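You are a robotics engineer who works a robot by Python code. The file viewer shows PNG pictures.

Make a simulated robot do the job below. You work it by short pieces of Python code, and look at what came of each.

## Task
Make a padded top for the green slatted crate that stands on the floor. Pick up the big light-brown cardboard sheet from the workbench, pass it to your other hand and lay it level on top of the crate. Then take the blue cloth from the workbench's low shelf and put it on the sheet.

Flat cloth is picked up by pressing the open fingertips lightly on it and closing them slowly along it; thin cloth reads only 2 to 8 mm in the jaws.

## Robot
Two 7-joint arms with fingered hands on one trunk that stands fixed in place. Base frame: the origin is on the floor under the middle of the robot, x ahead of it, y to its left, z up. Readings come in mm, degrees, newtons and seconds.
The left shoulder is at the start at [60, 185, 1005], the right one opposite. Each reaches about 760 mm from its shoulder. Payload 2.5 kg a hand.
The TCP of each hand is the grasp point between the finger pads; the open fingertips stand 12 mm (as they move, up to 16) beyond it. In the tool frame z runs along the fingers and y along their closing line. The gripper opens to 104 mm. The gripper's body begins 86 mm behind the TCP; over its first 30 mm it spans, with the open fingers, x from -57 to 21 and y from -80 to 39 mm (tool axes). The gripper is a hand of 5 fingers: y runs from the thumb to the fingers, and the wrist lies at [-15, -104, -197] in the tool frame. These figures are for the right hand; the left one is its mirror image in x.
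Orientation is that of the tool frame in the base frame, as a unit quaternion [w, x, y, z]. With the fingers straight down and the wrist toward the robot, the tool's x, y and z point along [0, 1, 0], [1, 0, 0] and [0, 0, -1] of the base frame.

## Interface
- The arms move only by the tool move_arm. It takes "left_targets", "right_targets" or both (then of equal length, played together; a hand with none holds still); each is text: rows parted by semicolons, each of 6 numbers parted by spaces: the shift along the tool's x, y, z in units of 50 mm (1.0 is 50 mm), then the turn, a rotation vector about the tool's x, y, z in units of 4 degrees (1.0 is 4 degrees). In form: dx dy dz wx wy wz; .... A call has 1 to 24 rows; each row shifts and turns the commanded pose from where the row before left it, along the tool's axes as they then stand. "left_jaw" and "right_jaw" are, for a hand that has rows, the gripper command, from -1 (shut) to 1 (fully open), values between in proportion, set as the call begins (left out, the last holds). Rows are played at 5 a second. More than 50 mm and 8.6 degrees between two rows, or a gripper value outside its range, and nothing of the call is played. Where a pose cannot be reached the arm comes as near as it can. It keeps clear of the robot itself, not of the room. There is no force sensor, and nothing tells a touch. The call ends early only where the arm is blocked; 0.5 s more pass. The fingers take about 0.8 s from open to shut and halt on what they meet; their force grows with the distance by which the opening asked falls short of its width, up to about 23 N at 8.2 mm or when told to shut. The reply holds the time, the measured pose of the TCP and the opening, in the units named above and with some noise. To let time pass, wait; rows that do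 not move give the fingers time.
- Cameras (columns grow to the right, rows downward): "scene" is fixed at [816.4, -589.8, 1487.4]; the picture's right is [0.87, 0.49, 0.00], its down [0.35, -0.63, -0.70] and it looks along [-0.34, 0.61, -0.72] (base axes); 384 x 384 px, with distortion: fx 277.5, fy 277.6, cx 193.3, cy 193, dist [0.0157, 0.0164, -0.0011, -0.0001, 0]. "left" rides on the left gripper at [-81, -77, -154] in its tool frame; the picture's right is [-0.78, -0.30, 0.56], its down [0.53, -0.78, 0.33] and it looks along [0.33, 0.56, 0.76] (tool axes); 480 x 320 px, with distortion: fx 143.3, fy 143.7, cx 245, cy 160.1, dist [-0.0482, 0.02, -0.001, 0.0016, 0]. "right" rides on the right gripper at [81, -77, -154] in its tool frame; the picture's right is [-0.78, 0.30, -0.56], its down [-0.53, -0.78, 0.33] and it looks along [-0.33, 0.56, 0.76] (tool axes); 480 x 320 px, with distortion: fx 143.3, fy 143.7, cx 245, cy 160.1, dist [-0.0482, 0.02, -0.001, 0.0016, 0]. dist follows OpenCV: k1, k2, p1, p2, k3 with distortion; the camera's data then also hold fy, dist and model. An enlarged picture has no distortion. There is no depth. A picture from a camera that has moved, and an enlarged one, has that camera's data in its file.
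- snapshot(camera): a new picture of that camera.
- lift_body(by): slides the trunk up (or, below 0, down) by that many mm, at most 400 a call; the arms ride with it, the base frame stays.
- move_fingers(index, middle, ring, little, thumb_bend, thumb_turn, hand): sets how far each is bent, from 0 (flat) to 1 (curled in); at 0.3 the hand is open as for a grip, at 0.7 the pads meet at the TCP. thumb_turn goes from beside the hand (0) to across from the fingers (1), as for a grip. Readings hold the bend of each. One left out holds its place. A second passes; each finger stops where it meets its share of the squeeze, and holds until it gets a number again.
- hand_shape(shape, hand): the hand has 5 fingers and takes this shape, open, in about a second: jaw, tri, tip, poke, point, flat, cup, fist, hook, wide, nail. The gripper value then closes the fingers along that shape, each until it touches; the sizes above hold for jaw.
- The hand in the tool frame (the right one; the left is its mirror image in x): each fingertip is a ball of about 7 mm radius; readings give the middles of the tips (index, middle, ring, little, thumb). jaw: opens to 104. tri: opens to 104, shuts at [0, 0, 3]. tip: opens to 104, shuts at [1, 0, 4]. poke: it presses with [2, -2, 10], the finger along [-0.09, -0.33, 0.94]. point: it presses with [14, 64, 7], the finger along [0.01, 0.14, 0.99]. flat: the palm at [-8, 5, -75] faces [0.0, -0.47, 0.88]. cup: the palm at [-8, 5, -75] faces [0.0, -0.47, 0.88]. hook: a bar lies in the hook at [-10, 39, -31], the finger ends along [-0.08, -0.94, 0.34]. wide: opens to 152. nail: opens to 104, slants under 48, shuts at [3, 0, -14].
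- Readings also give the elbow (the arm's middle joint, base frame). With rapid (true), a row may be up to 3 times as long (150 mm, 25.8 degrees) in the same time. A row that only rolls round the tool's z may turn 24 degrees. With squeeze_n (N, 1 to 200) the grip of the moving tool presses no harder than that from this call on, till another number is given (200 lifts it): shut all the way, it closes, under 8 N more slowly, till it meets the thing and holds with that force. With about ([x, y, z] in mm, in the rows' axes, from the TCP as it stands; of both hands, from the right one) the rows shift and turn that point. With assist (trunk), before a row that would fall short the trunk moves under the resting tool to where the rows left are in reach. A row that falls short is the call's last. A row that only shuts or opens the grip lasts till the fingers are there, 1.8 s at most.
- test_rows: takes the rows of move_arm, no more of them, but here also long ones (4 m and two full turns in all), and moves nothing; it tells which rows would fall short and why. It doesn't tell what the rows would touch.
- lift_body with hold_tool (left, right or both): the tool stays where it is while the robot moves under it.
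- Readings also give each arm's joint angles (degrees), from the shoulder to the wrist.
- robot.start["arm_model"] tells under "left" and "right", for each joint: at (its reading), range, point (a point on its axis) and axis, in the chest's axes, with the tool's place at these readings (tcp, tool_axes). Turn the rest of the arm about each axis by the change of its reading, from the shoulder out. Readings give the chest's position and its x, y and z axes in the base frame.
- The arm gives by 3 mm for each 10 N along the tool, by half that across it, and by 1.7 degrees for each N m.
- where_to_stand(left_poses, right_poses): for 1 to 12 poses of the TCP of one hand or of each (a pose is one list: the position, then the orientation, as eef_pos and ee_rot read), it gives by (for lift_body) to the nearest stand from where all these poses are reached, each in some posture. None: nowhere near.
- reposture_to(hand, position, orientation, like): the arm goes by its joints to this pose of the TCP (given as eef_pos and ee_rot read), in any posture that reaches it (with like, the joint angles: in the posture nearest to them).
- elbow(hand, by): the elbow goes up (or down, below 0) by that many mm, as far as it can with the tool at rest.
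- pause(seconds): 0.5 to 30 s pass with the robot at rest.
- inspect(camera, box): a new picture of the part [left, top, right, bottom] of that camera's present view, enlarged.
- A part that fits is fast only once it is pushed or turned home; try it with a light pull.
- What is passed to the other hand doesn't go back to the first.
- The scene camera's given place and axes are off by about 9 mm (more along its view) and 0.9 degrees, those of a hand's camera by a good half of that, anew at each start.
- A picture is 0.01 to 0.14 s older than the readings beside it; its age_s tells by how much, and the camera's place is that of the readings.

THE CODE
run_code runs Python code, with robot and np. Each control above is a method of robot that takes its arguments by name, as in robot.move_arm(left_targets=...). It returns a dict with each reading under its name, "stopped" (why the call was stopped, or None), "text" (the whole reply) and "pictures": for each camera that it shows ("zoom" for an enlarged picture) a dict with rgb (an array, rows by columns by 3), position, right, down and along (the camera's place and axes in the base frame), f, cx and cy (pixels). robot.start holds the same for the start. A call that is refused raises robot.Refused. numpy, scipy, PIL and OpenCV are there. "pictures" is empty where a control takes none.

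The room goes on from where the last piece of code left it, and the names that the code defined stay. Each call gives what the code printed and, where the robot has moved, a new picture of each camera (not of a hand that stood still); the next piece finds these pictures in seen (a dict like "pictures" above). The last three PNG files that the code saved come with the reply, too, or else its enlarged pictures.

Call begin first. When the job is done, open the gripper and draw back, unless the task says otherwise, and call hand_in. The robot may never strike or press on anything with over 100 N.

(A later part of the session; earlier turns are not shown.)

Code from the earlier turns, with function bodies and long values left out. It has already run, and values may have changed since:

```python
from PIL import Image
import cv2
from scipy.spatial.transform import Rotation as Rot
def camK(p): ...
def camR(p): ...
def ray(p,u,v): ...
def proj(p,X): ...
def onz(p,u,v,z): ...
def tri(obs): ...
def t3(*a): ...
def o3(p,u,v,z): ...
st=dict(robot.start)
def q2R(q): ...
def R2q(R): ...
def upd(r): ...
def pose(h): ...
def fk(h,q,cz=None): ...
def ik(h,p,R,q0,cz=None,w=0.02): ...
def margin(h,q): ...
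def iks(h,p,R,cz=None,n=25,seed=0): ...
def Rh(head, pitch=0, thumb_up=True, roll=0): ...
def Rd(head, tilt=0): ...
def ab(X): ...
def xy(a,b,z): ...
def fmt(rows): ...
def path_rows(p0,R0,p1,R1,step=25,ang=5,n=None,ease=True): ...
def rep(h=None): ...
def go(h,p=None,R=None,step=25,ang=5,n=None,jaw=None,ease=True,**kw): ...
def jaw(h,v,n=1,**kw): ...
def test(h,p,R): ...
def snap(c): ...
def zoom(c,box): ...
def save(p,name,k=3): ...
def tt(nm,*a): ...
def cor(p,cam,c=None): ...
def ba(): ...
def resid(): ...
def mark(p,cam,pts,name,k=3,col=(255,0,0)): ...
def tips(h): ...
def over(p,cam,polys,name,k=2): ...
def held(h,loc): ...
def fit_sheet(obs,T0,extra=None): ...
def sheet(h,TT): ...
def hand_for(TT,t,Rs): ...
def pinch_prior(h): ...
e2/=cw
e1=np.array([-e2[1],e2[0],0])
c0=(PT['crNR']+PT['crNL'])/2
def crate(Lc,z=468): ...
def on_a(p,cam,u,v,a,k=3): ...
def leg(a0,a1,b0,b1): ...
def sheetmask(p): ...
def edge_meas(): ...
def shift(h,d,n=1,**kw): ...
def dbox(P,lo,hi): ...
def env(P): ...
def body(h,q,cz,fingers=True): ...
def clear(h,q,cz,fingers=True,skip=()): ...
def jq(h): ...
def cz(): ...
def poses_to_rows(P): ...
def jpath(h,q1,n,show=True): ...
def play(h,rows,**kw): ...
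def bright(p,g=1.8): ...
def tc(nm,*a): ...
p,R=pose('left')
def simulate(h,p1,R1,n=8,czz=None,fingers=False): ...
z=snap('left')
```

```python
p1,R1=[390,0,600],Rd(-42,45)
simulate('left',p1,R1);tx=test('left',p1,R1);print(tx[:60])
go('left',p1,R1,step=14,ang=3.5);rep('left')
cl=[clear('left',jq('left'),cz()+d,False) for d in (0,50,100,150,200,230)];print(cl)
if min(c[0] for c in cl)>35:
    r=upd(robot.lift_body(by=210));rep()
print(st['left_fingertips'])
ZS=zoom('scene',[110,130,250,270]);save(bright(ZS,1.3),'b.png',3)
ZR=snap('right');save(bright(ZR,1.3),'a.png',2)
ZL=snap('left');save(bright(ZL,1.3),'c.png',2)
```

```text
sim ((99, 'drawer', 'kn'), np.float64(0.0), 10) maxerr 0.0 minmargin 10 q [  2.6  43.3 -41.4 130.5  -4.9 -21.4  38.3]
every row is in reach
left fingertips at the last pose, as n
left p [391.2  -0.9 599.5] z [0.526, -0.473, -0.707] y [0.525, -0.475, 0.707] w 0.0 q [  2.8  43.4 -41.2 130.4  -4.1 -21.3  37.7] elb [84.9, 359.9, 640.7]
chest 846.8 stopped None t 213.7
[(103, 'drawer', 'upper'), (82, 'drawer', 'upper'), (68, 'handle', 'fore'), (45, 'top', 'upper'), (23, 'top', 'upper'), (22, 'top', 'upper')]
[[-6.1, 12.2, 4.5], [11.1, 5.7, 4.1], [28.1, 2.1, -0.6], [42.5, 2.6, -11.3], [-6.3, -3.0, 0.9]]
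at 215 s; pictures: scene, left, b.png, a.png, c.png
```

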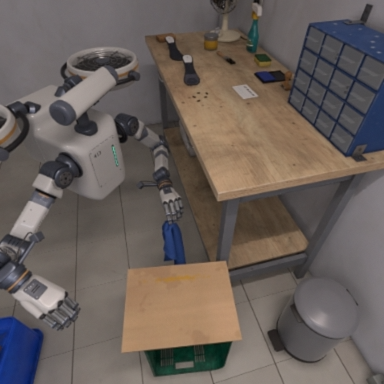

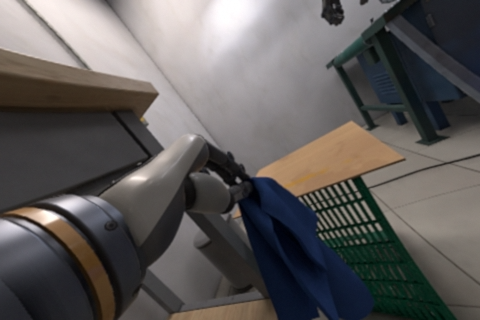

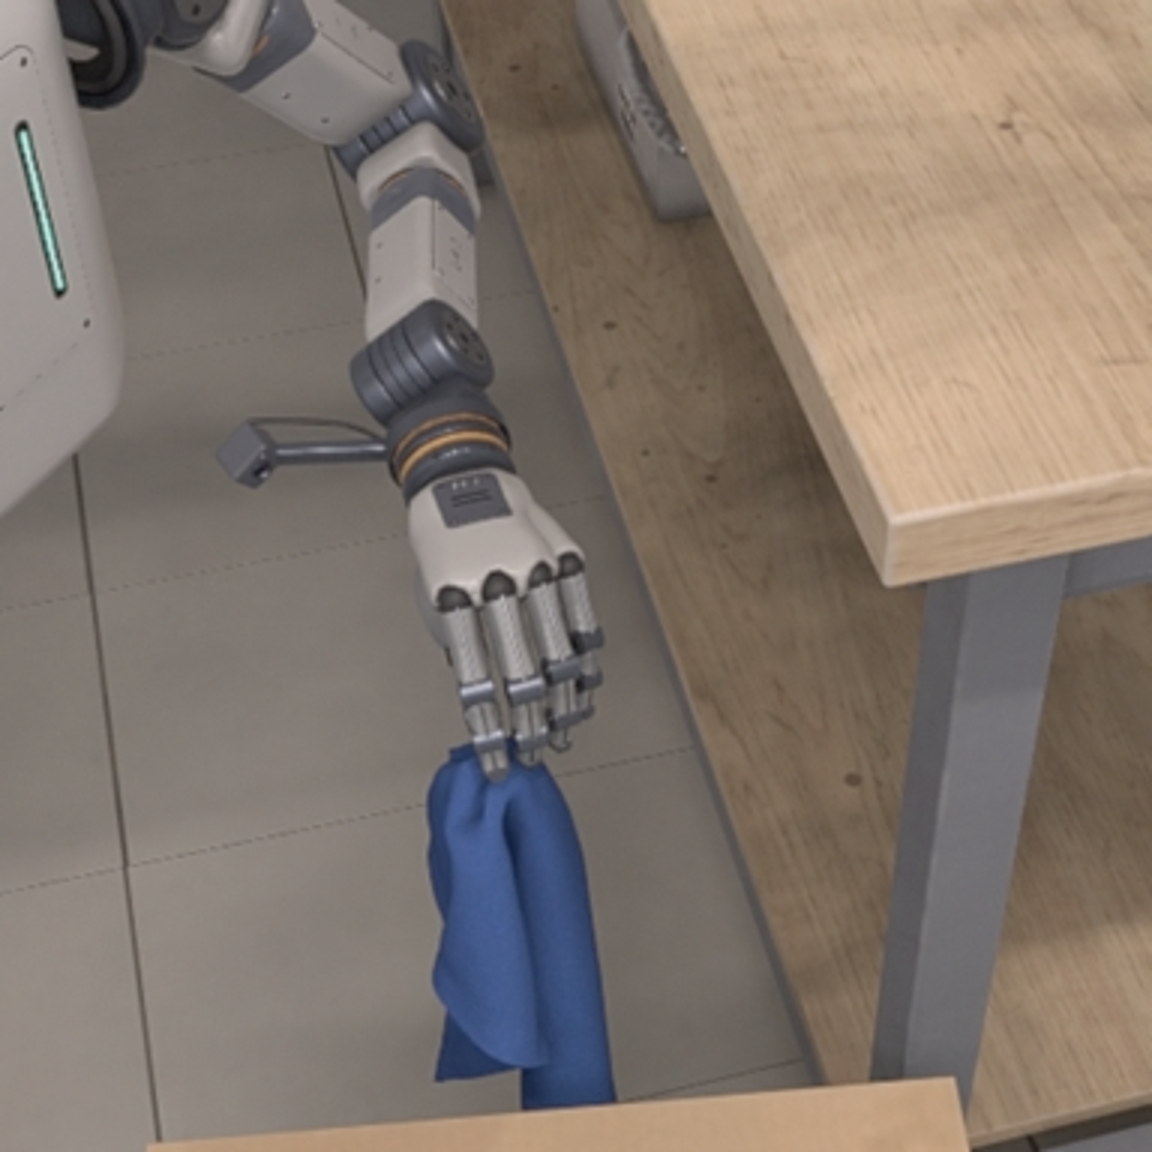

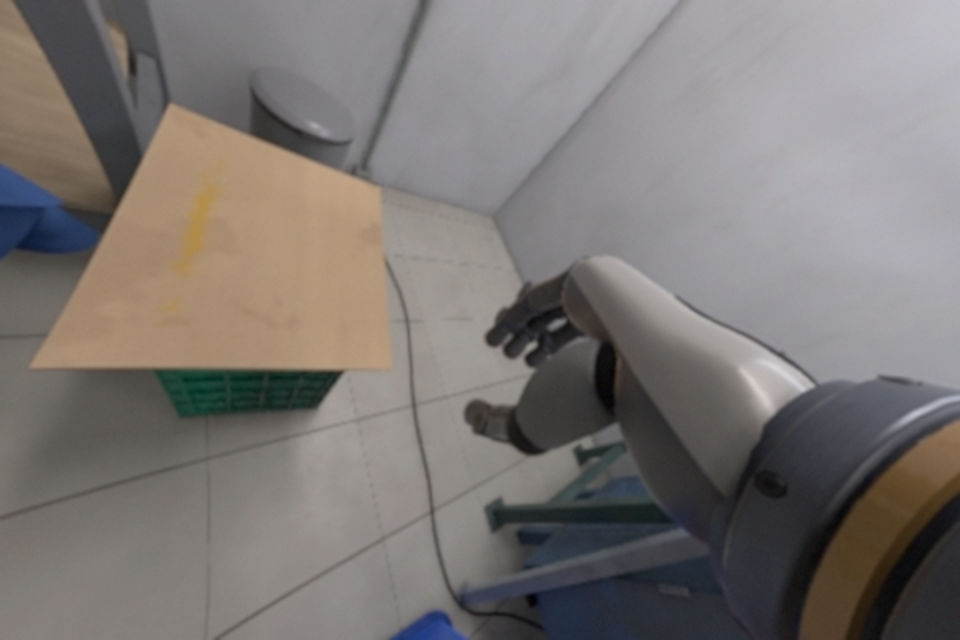

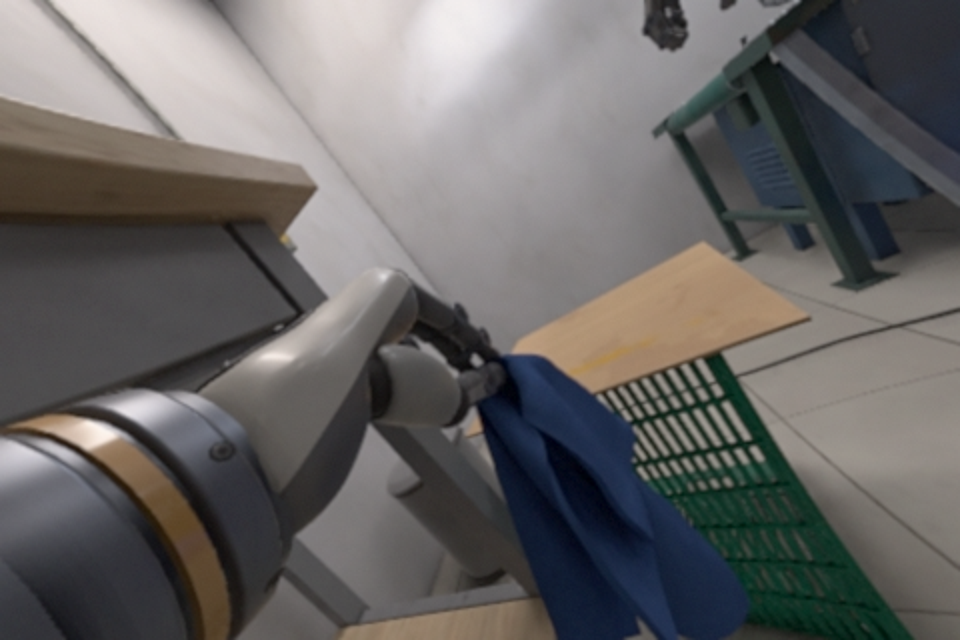

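```python
Cc=c0+137*e1+2*e2;Cc[2]=475
def cp(u,s,z): return np.array([*(Cc+u*e1+s*e2)[:2],z])
def cs(X): X=np.array(X);return np.array([(X-Cc)@e1,(X-Cc)@e2,X[2]])
r=upd(robot.lift_body(by=130));rep('left');print(clear('left',jq('left'),cz(),False))
for p1,R1 in [([410,-45,800],Rd(-45,55)),(cp(0,0,800),Rd(-47,58))]:
    simulate('left',p1,R1);tx=test('left',p1,R1);print(tx[:200])
    if not tx.startswith('every'): break
    go('left',p1,R1,step=16,ang=3.5);rep('left');print(st['left_fingertips'],clear('left',jq('left'),cz(),False))
ZS=zoom('scene',[110,190,270,350]);save(bright(ZS,1.3),'b.png',3)
ZR=snap('right');save(bright(ZR,1.3),'a.png',2)
ZL=snap('left');save(bright(ZL,1.3),'c.png',2)
```

```text
left p [390.7   0.5 729.2] z [0.524, -0.475, -0.707] y [0.525, -0.473, 0.707] w 0.0 q [  3.   43.5 -41.5 130.4  -4.6 -21.3  38.4] elb [83.9, 363.0, 772.5]
chest 975.9 stopped None t 218.1
(59, 'top', 'upper')
sim ((58, 'handle', 'fore'), np.float64(0.0), 13) maxerr 0.0 minmargin 13 q [ 12.8  35.6 -44.2 130.1  -3.4 -22.   37.3]
every row is in reach
left fingertips at the last pose, as now bent (base frame): [[413.0, -58.0, 808.0], [423.0, -42.0, 804.0], [431.0, -26.0, 803.0], [434.0, -9.0, 810.0], [405.0, -48.0, 798.0]]
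left p [410.2 -44.8 800.5] z [0.577, -0.581, -0.574] y [0.408, -0.404, 0.819] w 0.0 q [ 12.7  35.7 -44.  130.2  -2.6 -21.9  36.9] elb [125.5, 329.4, 757.7]
chest 975.9 stopped None t 220.3
[[-6.1, 12.2, 4.5], [11.1, 5.7, 4.1], [28.1, 2.1, -0.6], [42.5, 2.6, -11.3], [-7.1, -1.5, 1.3]] (57, 'handle', 'fore')
sim ((41, 'handle', 'upper'), np.float64(0.0), 32) maxerr 0.0 minmargin 18 q [ 42.5  -5.3 -51.4  68.8  -4.3  -6.2  33.3]
every row is in reach
left fingertips at the last pose, as now bent (base frame): [[565.0, -235.0, 808.0], [576.0, -219.0, 804.0], [584.0, -204.0, 803.0], [588.0, -187.0, 810.0], [559.0, -226.0, 799.0
left p [ 563.  -222.8  801. ] z [0.576, -0.62, -0.533] y [0.365, -0.388, 0.846] w 0.0 q [ 42.6  -5.7 -51.2  68.5  -3.1  -6.5  32.1] elb [250.5, 143.2, 788.2]
chest 975.9 stopped None t 225.2
[[-6.1, 12.2, 4.5], [11.1, 5.7, 4.1], [28.1, 2.1, -0.6], [42.5, 2.6, -11.3], [-7.1, -1.5, 1.3]] (74, 'handle', 'upper')
at 226 s; pictures: scene, right, left, b.png, a.png, c.png
```

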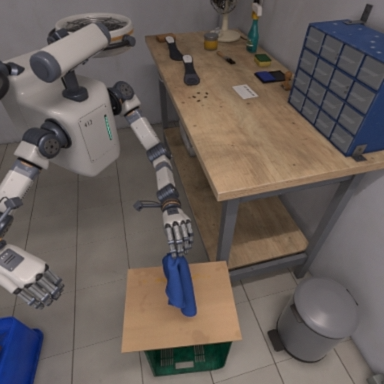

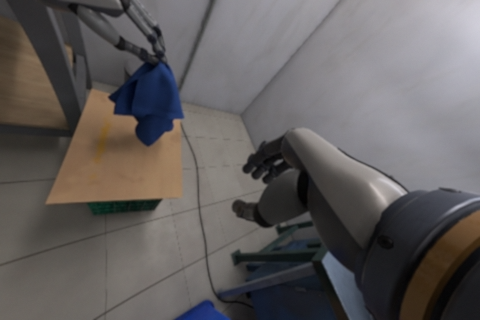

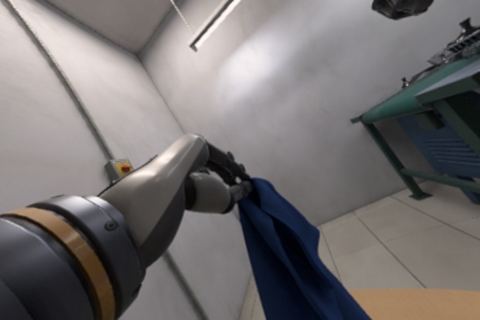

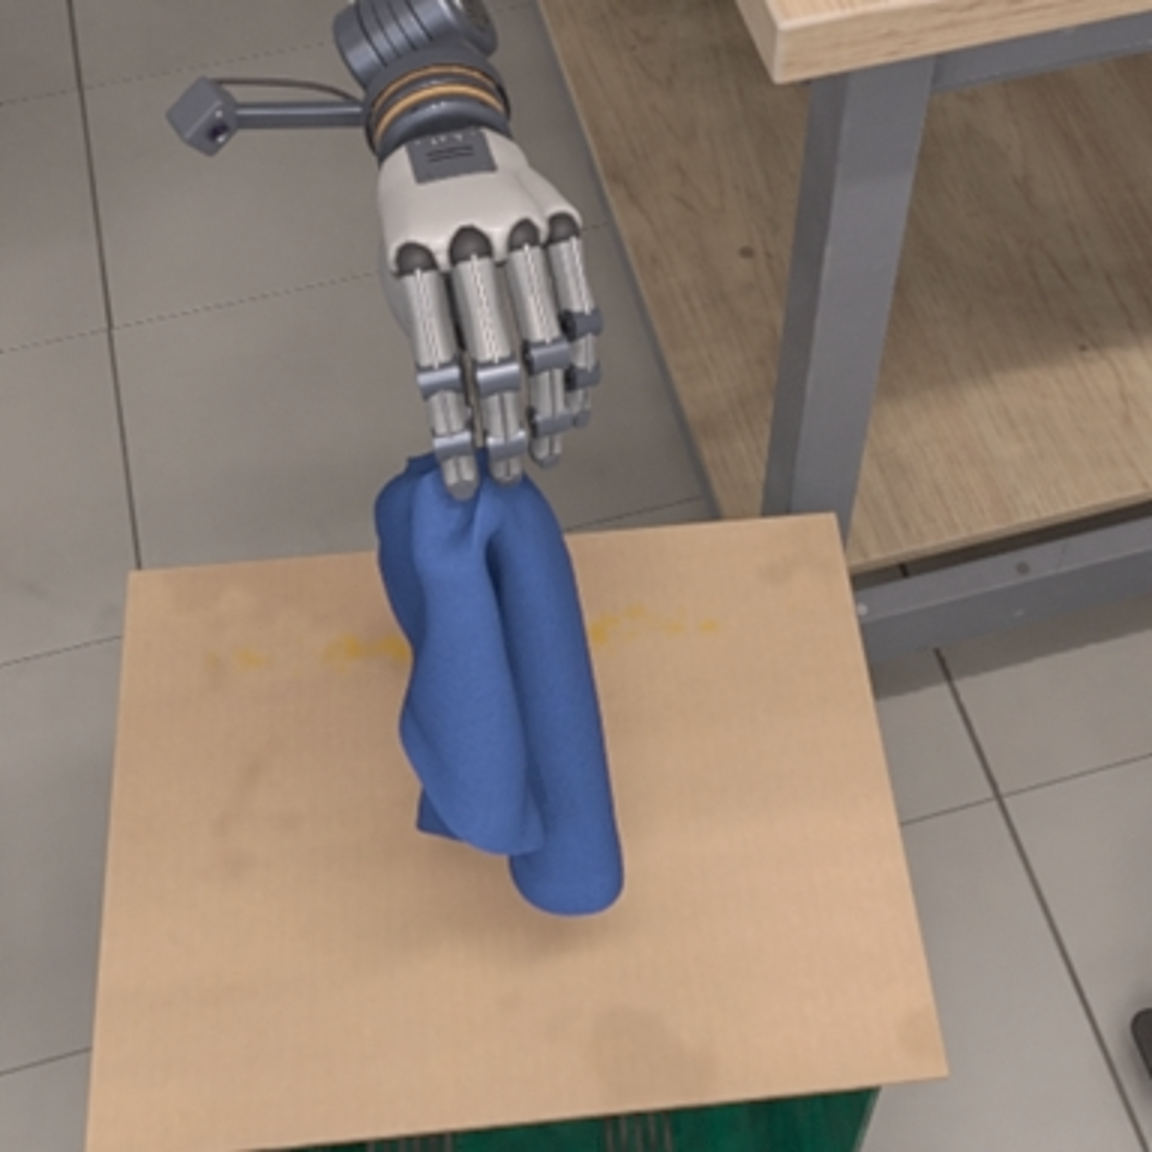

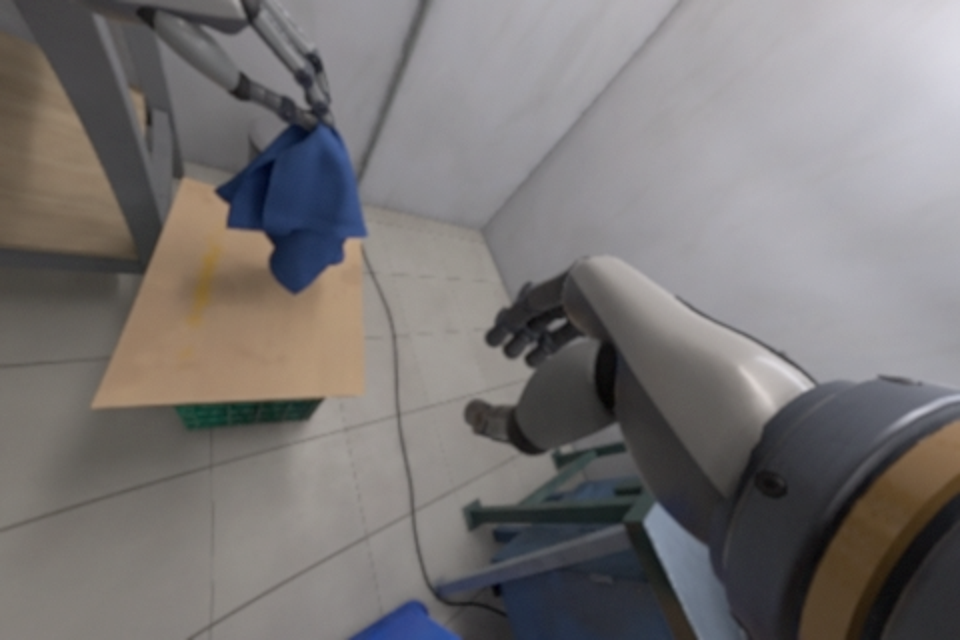

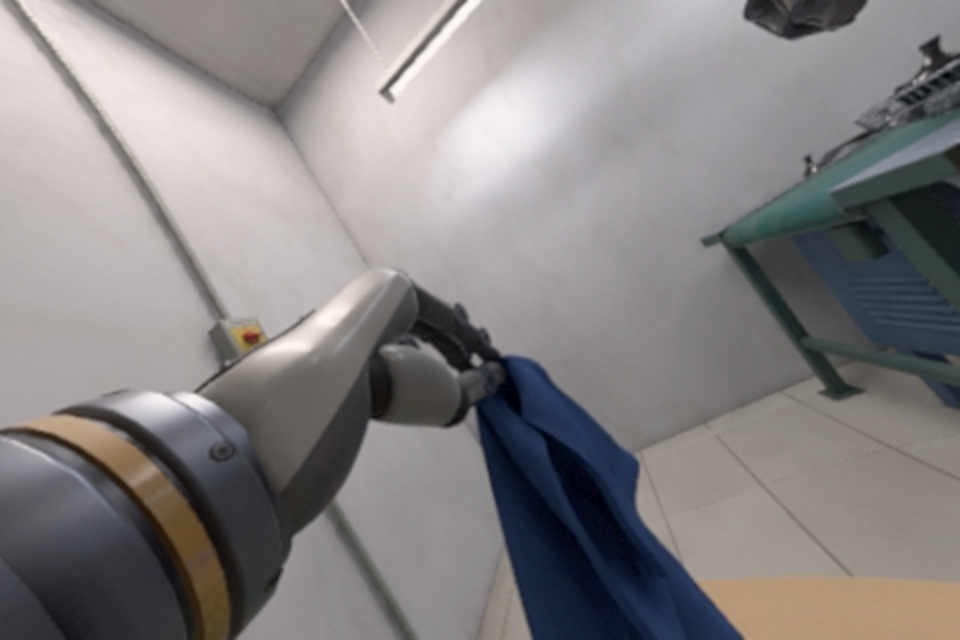

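```python
r=upd(robot.lift_body(by=-90,hold_tool='both'));rep()
p1,R1=cp(0,85,790),Rd(-50,62)
simulate('left',p1,R1);tx=test('left',p1,R1);print(tx[:300])
if tx.startswith('every'):
    go('left',p1,R1,step=14);rep('left')
    go('left',cp(0,75,735),Rd(-50,58),step=10);rep('left')
    go('left',cp(0,10,650),Rd(-50,48),step=12);rep('left');print(st['left_fingertips'],clear('left',jq('left'),cz(),False))
ZS=zoom('scene',[110,215,270,375]);save(bright(ZS,1.3),'b.png',3)
ZR=zoom('right',[0,20,240,240]);save(bright(ZR,1.3),'a.png',2)
```

```text
left p [ 563.4 -222.4  801.5] z [0.58, -0.617, -0.532] y [0.365, -0.387, 0.847] w 0.0 q [ 53.5  -3.  -53.6  77.6   5.7 -20.1  34. ] elb [284.2, 155.9, 737.7]
right p [ 382.3 -480.2  867.3] z [0.173, 0.018, -0.985] y [0.98, 0.093, 0.174] w 34.5 q [ 13.5  77.5  38.8  89.5  83.5 -95.1 -11.5] elb [84.5, -450.3, 845.8]
chest 888.4 stopped None t 230.7
sim ((56, 'handle', 'upper'), np.float64(0.0), 18) maxerr 0.1 minmargin 1 q [ 68.6 -22.  -61.7  29.4  30.9  10.6  18.4]
every row is in reach
left fingertips at the last pose, as now bent (base frame): [[613.0, -305.0, 798.0], [625.0, -290.0, 793.0], [634.0, -275.0, 791.0], [639.0, -258.0, 798.0], [608.0, -296.0, 787.0]]
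left p [ 612.7 -292.1  791.1] z [0.565, -0.681, -0.466] y [0.296, -0.36, 0.885] w 0.0 q [ 71.3 -22.2 -68.7  26.9  41.6  13.1  15.6] elb [294.0, 66.0, 812.5]
chest 885.9 stopped None t 233.6
left p [ 606.7 -284.   732.2] z [0.55, -0.648, -0.527] y [0.337, -0.405, 0.85] w 0.0 q [ 66.8 -20.5 -73.1  28.   47.7  13.2   9.9] elb [290.7, 72.7, 794.7]
chest 886.3 stopped None t 235.6
left p [ 568.  -229.7  651.5] z [0.472, -0.572, -0.671] y [0.432, -0.513, 0.741] w 0.0 q [ 47.1  -7.  -56.1  57.   40.9  -7.1  -6.5] elb [264.0, 134.6, 714.4]
chest 886.3 stopped None t 238.4
[[-6.1, 12.2, 4.5], [10.3, 4.6, 3.9], [28.1, 2.1, -0.6], [42.5, 2.6, -11.3], [-7.1, -1.5, 1.3]] (87, 'handle', 'upper')
at 239 s; pictures: scene, left, b.png, a.png
```

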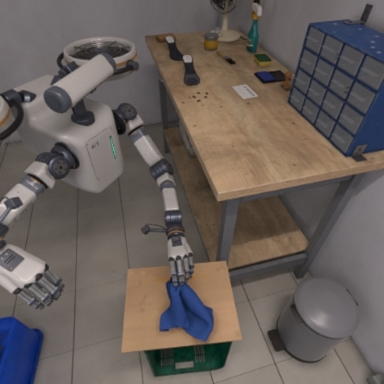

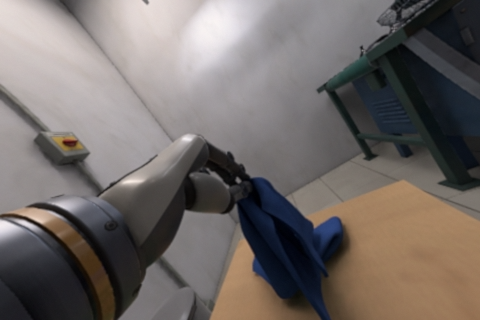

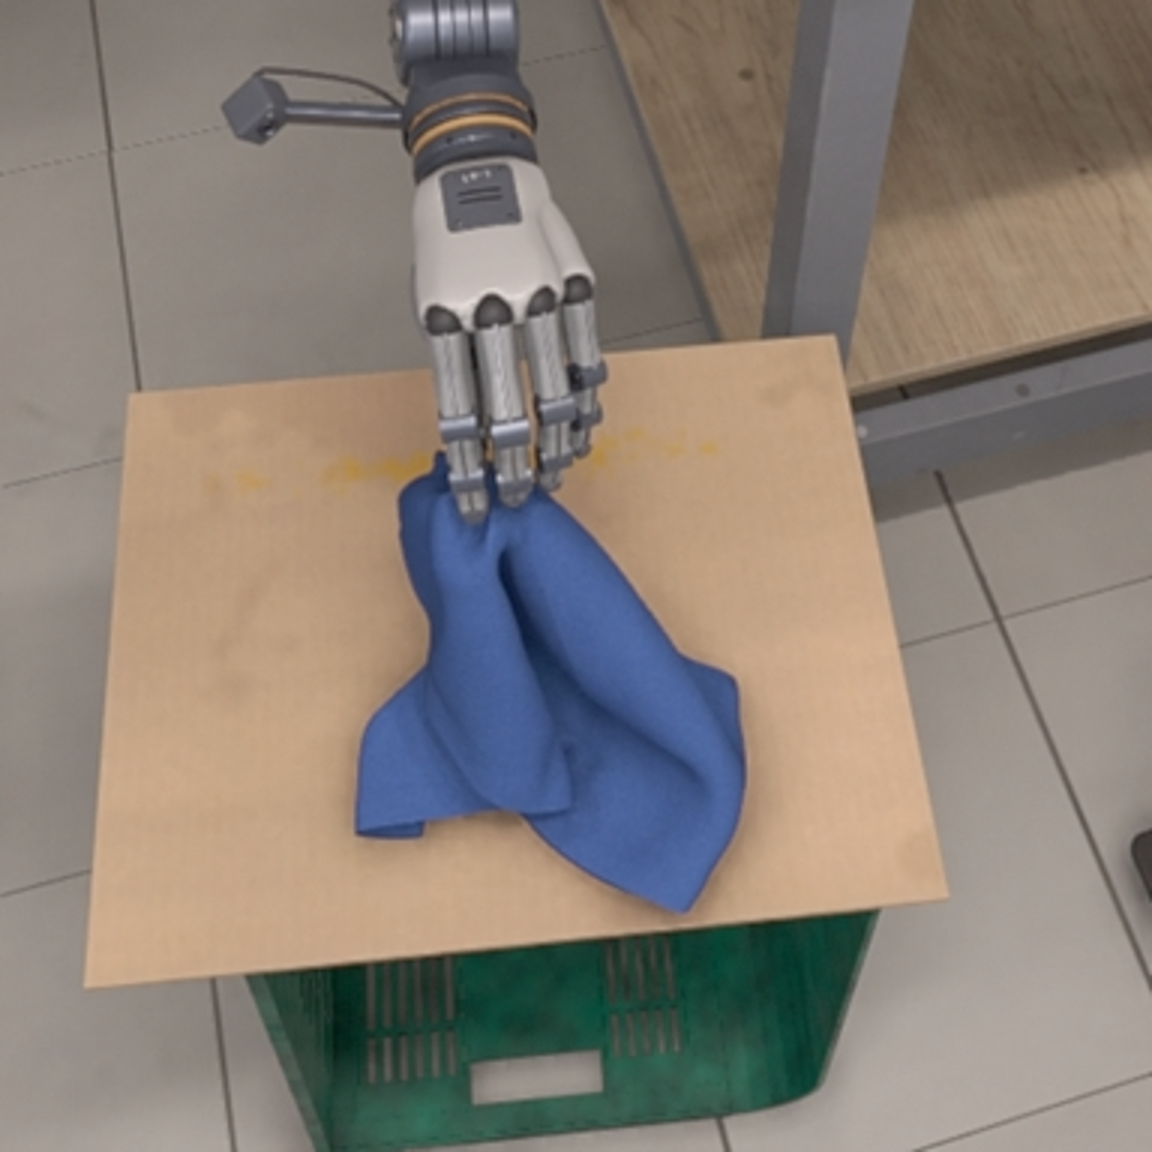

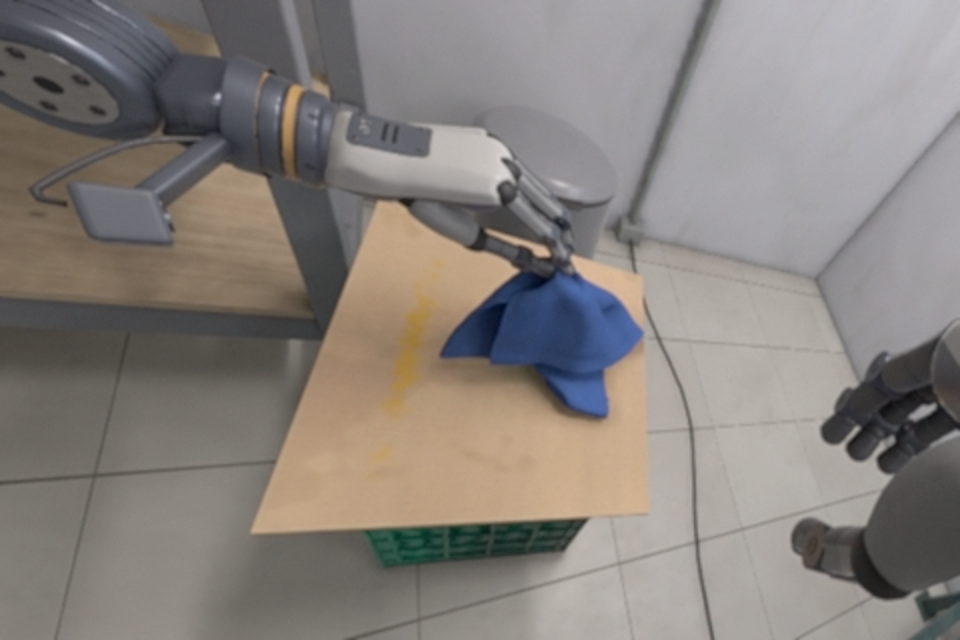

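```python
go('left',cp(0,-35,580),Rd(-50,38),step=10);rep('left')
ZS=zoom('scene',[110,230,260,380]);save(bright(ZS,1.3),'b.png',2)
ZR=zoom('right',[30,50,200,220]);save(bright(ZR,1.3),'a.png',2)
```

```text
left p [ 543.5 -193.   580. ] z [0.398, -0.47, -0.788] y [0.508, -0.602, 0.616] w 0.1 q [ 43.4   0.2 -61.9  63.4  28.3 -13.    9.4] elb [252.9, 166.6, 696.3]
chest 885.8 stopped None t 241.3
at 241 s; pictures: scene, left, b.png, a.png
```

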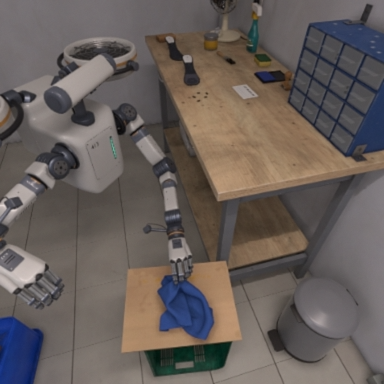

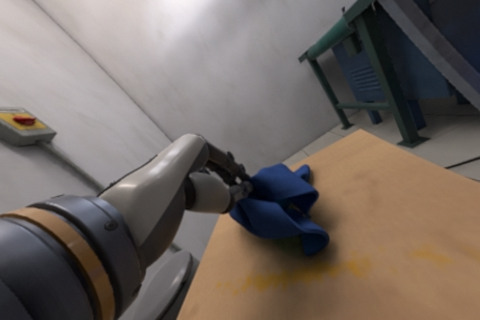

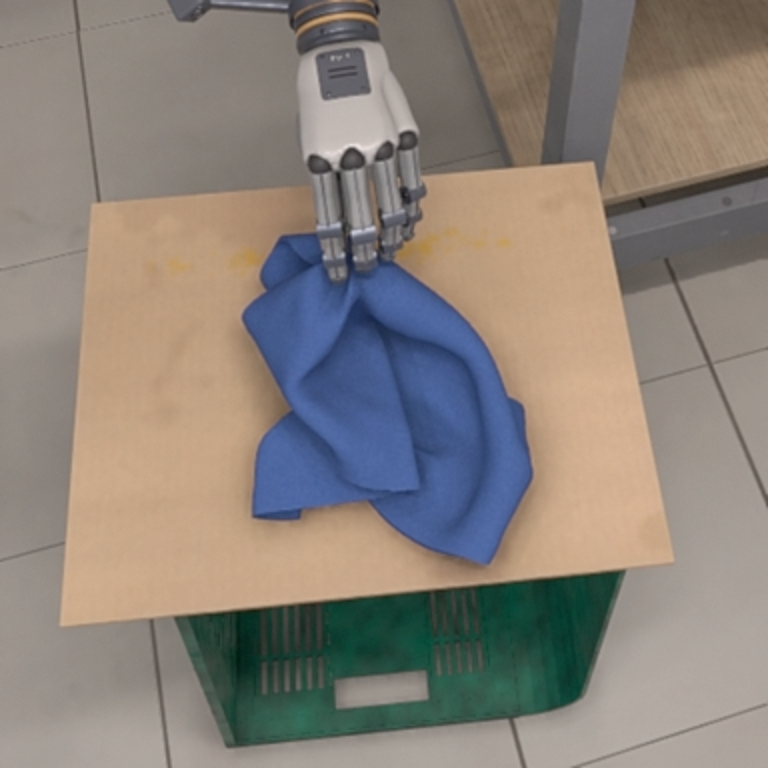

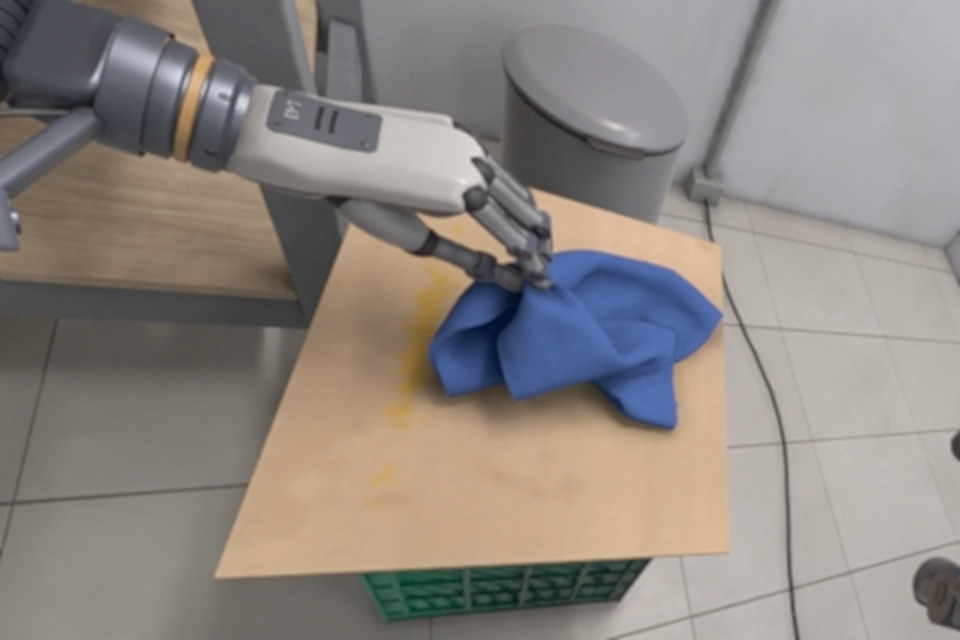

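```python
simulate('left',cp(0,-115,520),Rd(-50,22))
go('left',cp(0,-115,520),Rd(-50,22),step=10);rep('left');print(clear('left',jq('left'),cz(),False))
ZS=zoom('scene',[110,230,260,380]);save(bright(ZS,1.3),'b.png',2)
ZR=zoom('right',[30,50,200,220]);save(bright(ZR,1.3),'a.png',2)
```

```text
sim ((65, 'sheet', 'th'), np.float64(0.0), 34) maxerr 0.0 minmargin 25 q [ 40.5  11.  -65.   76.8  31.2 -29.7  10.9]
left p [ 498.1 -130.1  520.6] z [0.241, -0.288, -0.927] y [0.596, -0.709, 0.376] w 0.0 q [ 40.3  10.5 -64.5  76.5  31.3 -29.9  10.4] elb [240.3, 217.3, 687.4]
chest 885.8 stopped None t 244.4
(66, 'sheet', 'th')
at 244 s; pictures: scene, left, b.png, a.png
```

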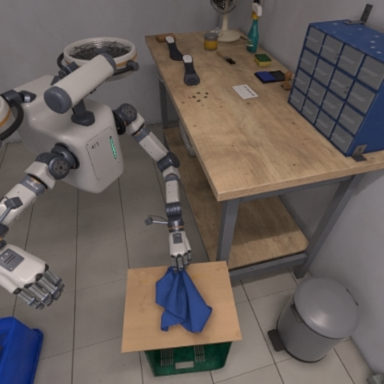

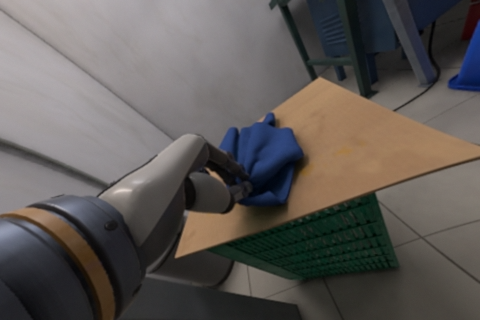

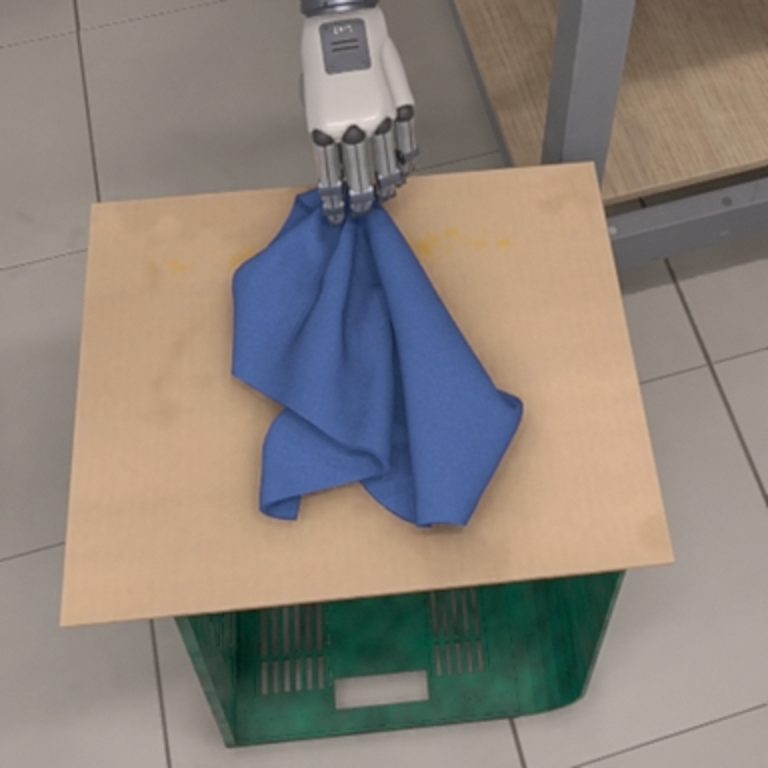

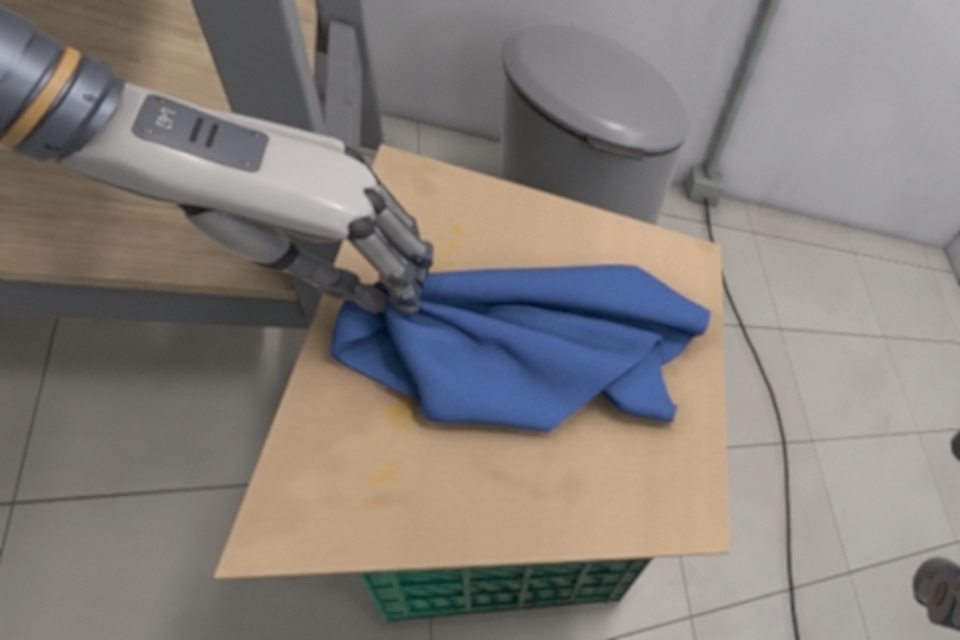

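```python
go('left',cp(0,-112,512),Rd(-50,20),step=5)
jaw('left',-0.4,n=3);jaw('left',0.2,n=4)
p,R=pose('left');go('left',p+[0,0,90],R,step=12);rep('left')
ZS=zoom('scene',[110,230,260,380]);save(bright(ZS,1.3),'b.png',3)
ZR=zoom('right',[30,50,200,220]);save(bright(ZR,1.3),'a.png',2)
ZL=snap('left');save(bright(ZL,1.3),'c.png',3)
```

```text
left p [ 496.5 -128.9  602. ] z [0.223, -0.254, -0.941] y [0.604, -0.722, 0.338] w 60.0 q [ 47.8  12.3 -62.2  88.4  34.3 -46.1  15.1] elb [262.1, 228.0, 712.8]
chest 886.3 stopped None t 250.5
at 251 s; pictures: scene, left, b.png, a.png, c.png
```

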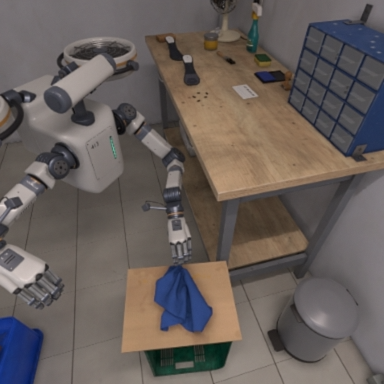

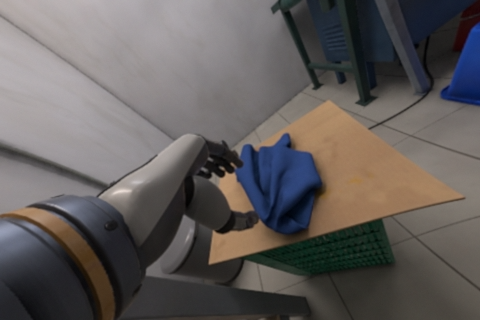

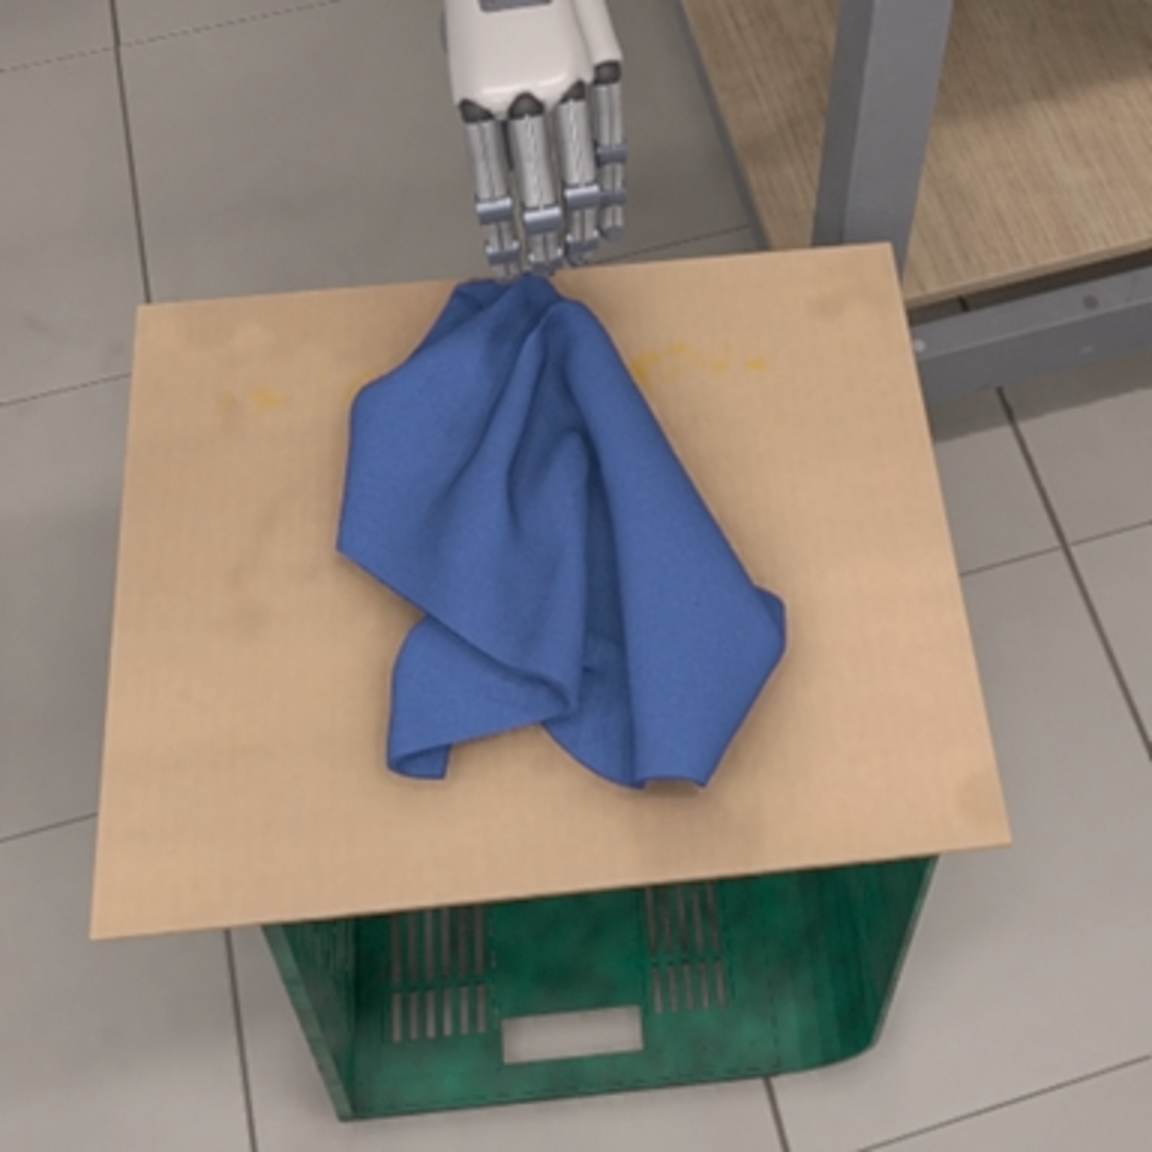

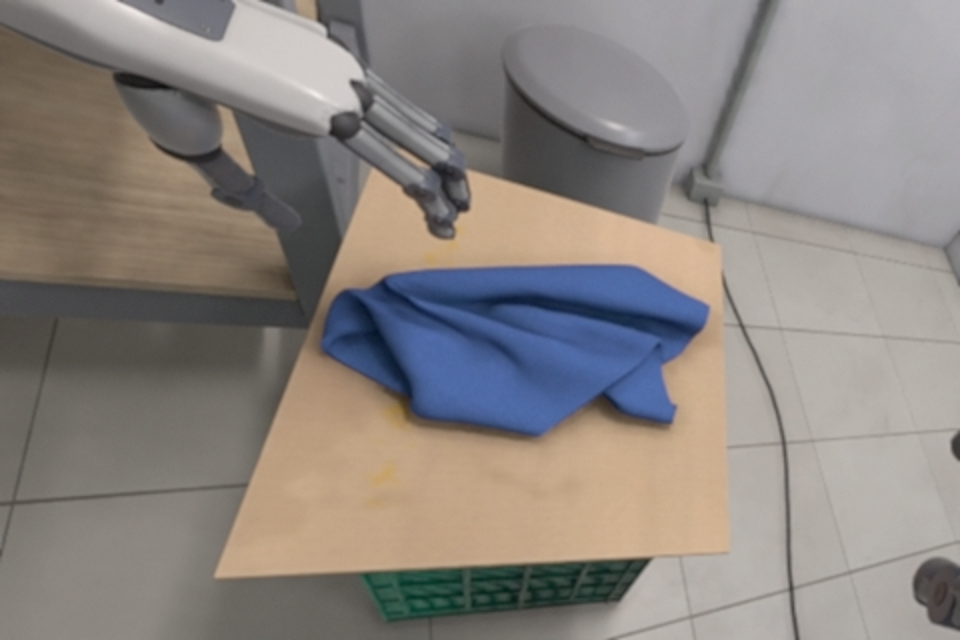

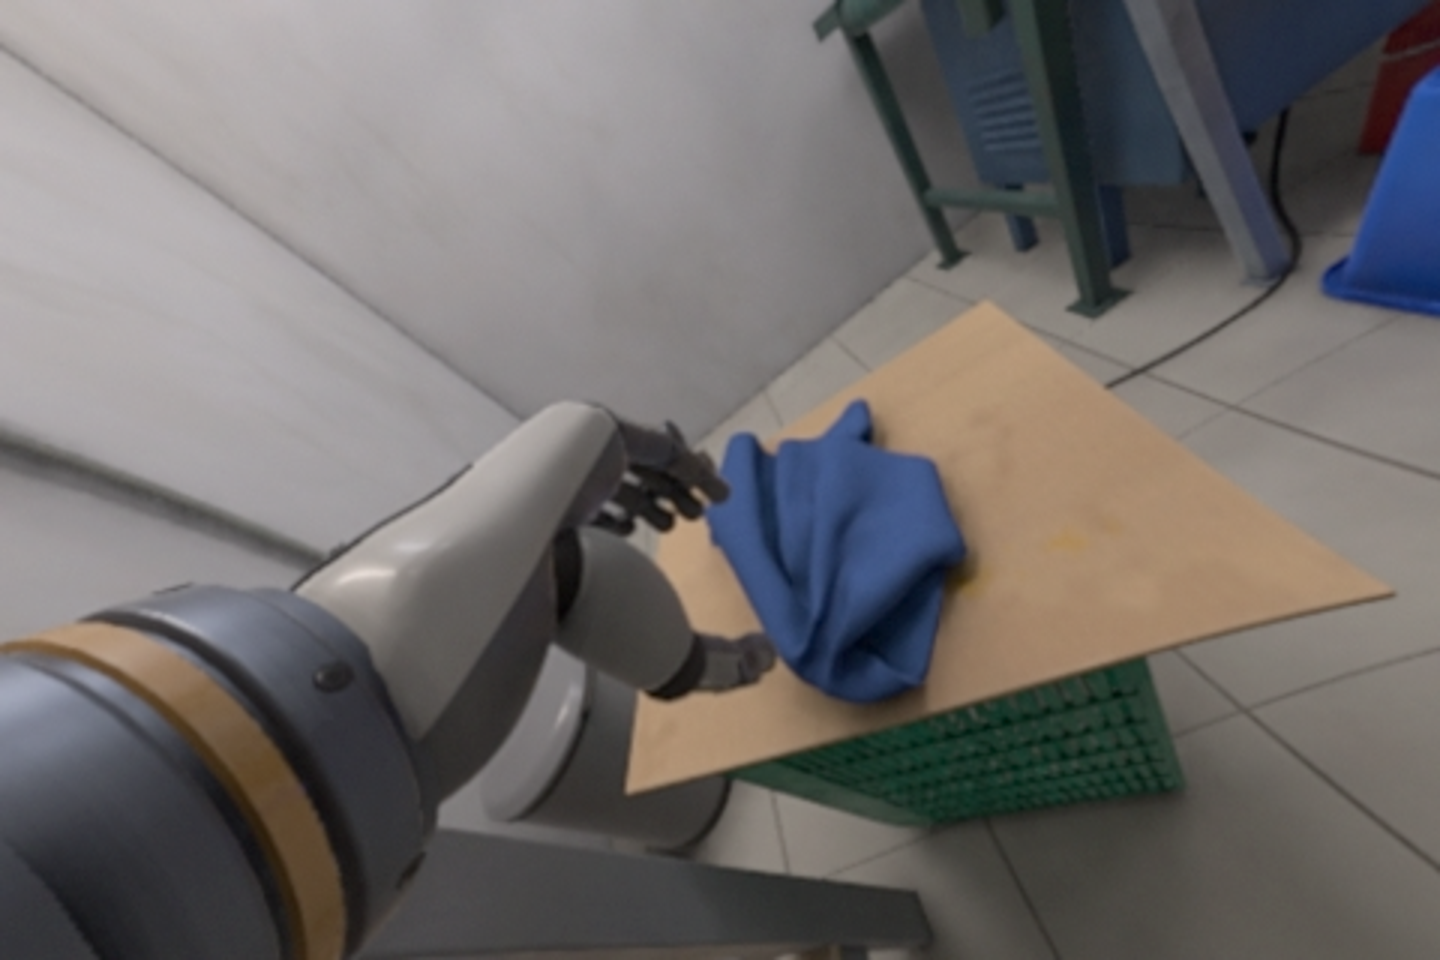

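```python
def tk(nm,*a):
    X,e=tri([(cor(p,cam),(u+.5)/k-.5,(v+.5)/k-.5) for p,cam,k,u,v in a]);print(nm,X,'us',cs(X),'err',e);return X
tk('FR',(ZS,'scene',3,338,548),(ZR,'right',2,538,436),(ZL,'left',3,932,458))
tk('fold',(ZS,'scene',3,355,395),(ZR,'right',2,415,414),(ZL,'left',3,967,553))
tk('BR',(ZS,'scene',3,388,765),(ZR,'right',2,672,423),(ZL,'left',3,862,400))
tk('BLfold',(ZS,'scene',3,705,785),(ZR,'right',2,709,312),(ZL,'left',3,742,433))
tk('BLfold2',(ZS,'scene',3,785,625),(ZR,'right',2,635,266))
tk('top',(ZS,'scene',3,460,285),(ZR,'right',2,322,345),(ZL,'left',3,922,683))
p1,R1=[420,70,620],Rd(-35,25)
simulate('left',p1,R1,fingers=True);tx=test('left',p1,R1);print(tx[:60])
go('left',p1,R1,step=25);rep('left');print(clear('left',jq('left'),cz()))
def topview(name,z=480,box=[110,230,260,380]):
    p=zoom('scene',box);c=cor(p,'scene');k=2.0
    U,Sg=np.meshgrid((np.arange(1000)-500)/k,(np.arange(860)-430)/k)
    X=Cc*[1,1,0]+U[...,None]*e1+Sg[...,None]*e2+[0,0,z]
    d=(X-c['position'])@camR(c).T;mx=(d[...,0]/d[...,2]*c['f']+c['cx']).astype(np.float32);my=(d[...,1]/d[...,2]*c['f']+c['cy']).astype(np.float32)
    im=cv2.remap(bright(p,1.3)['rgb'],mx,my,cv2.INTER_CUBIC).copy()
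    hsv=cv2.cvtColor(im,cv2.COLOR_RGB2HSV);m=(hsv[...,0]>100)&(hsv[...,0]<125)&(hsv[...,1]>80);print('cloth area frac',m.sum()/k/k/320**2)
    for u in range(-200,201,50):
        for s in range(-200,201,50):
            cv2.circle(im,(int(500+u*k),int(430+s*k)),2,(255,0,0),-1)
        cv2.putText(im,str(u),(int(485+u*k),15),0,0.5,(255,255,0));cv2.putText(im,str(u),(5,int(435+u*k)),0,0.5,(255,255,0))
    Image.fromarray(im).save(name);return p
ZS=topview('a.png')
```

```text
FR [ 483.2 -271.2  486.6] us [-93.5  -5.4 486.6] err [2.  2.5 2.1]
fold [ 446.5 -202.4  486.4] us [-84.3 -82.8 486.4] err [2.7 1.3 1.6]
BR [ 561.2 -340.3  488.9] us [-69.1  95.9 488.9] err [3.  2.5 3.6]
BLfold [ 683.6 -291.1  511.6] us [ 59.4 125.6 511.6] err [6.5 3.5 7.7]
BLfold2 [ 685.7 -201.1  494.2] us [112.7  53.  494.2] err [1.5 1.5]
top [ 455.8 -124.6  483.1] us [ -32.1 -141.4  483.1] err [0.7 1.4 1.2]
sim ((21, 'drawer', 'upper'), np.float64(0.0), 14) maxerr 0.0 minmargin 14 q [ 19.4  53.7 -43.9 130.4  21.6 -42.2  34.3]
every row is in reach
left fingertips at the last pose, as n
left p [421.6  70.3 619.3] z [0.343, -0.249, -0.906] y [0.742, -0.519, 0.424] w 60.0 q [ 18.8  53.3 -43.1 129.9  22.4 -42.   33.3] elb [131.9, 396.1, 726.7]
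chest 886.3 stopped None t 253.3
(22, 'drawer', 'upper')
cloth area frac 0.34412353515625
at 253 s; pictures: scene, left, a.png
```

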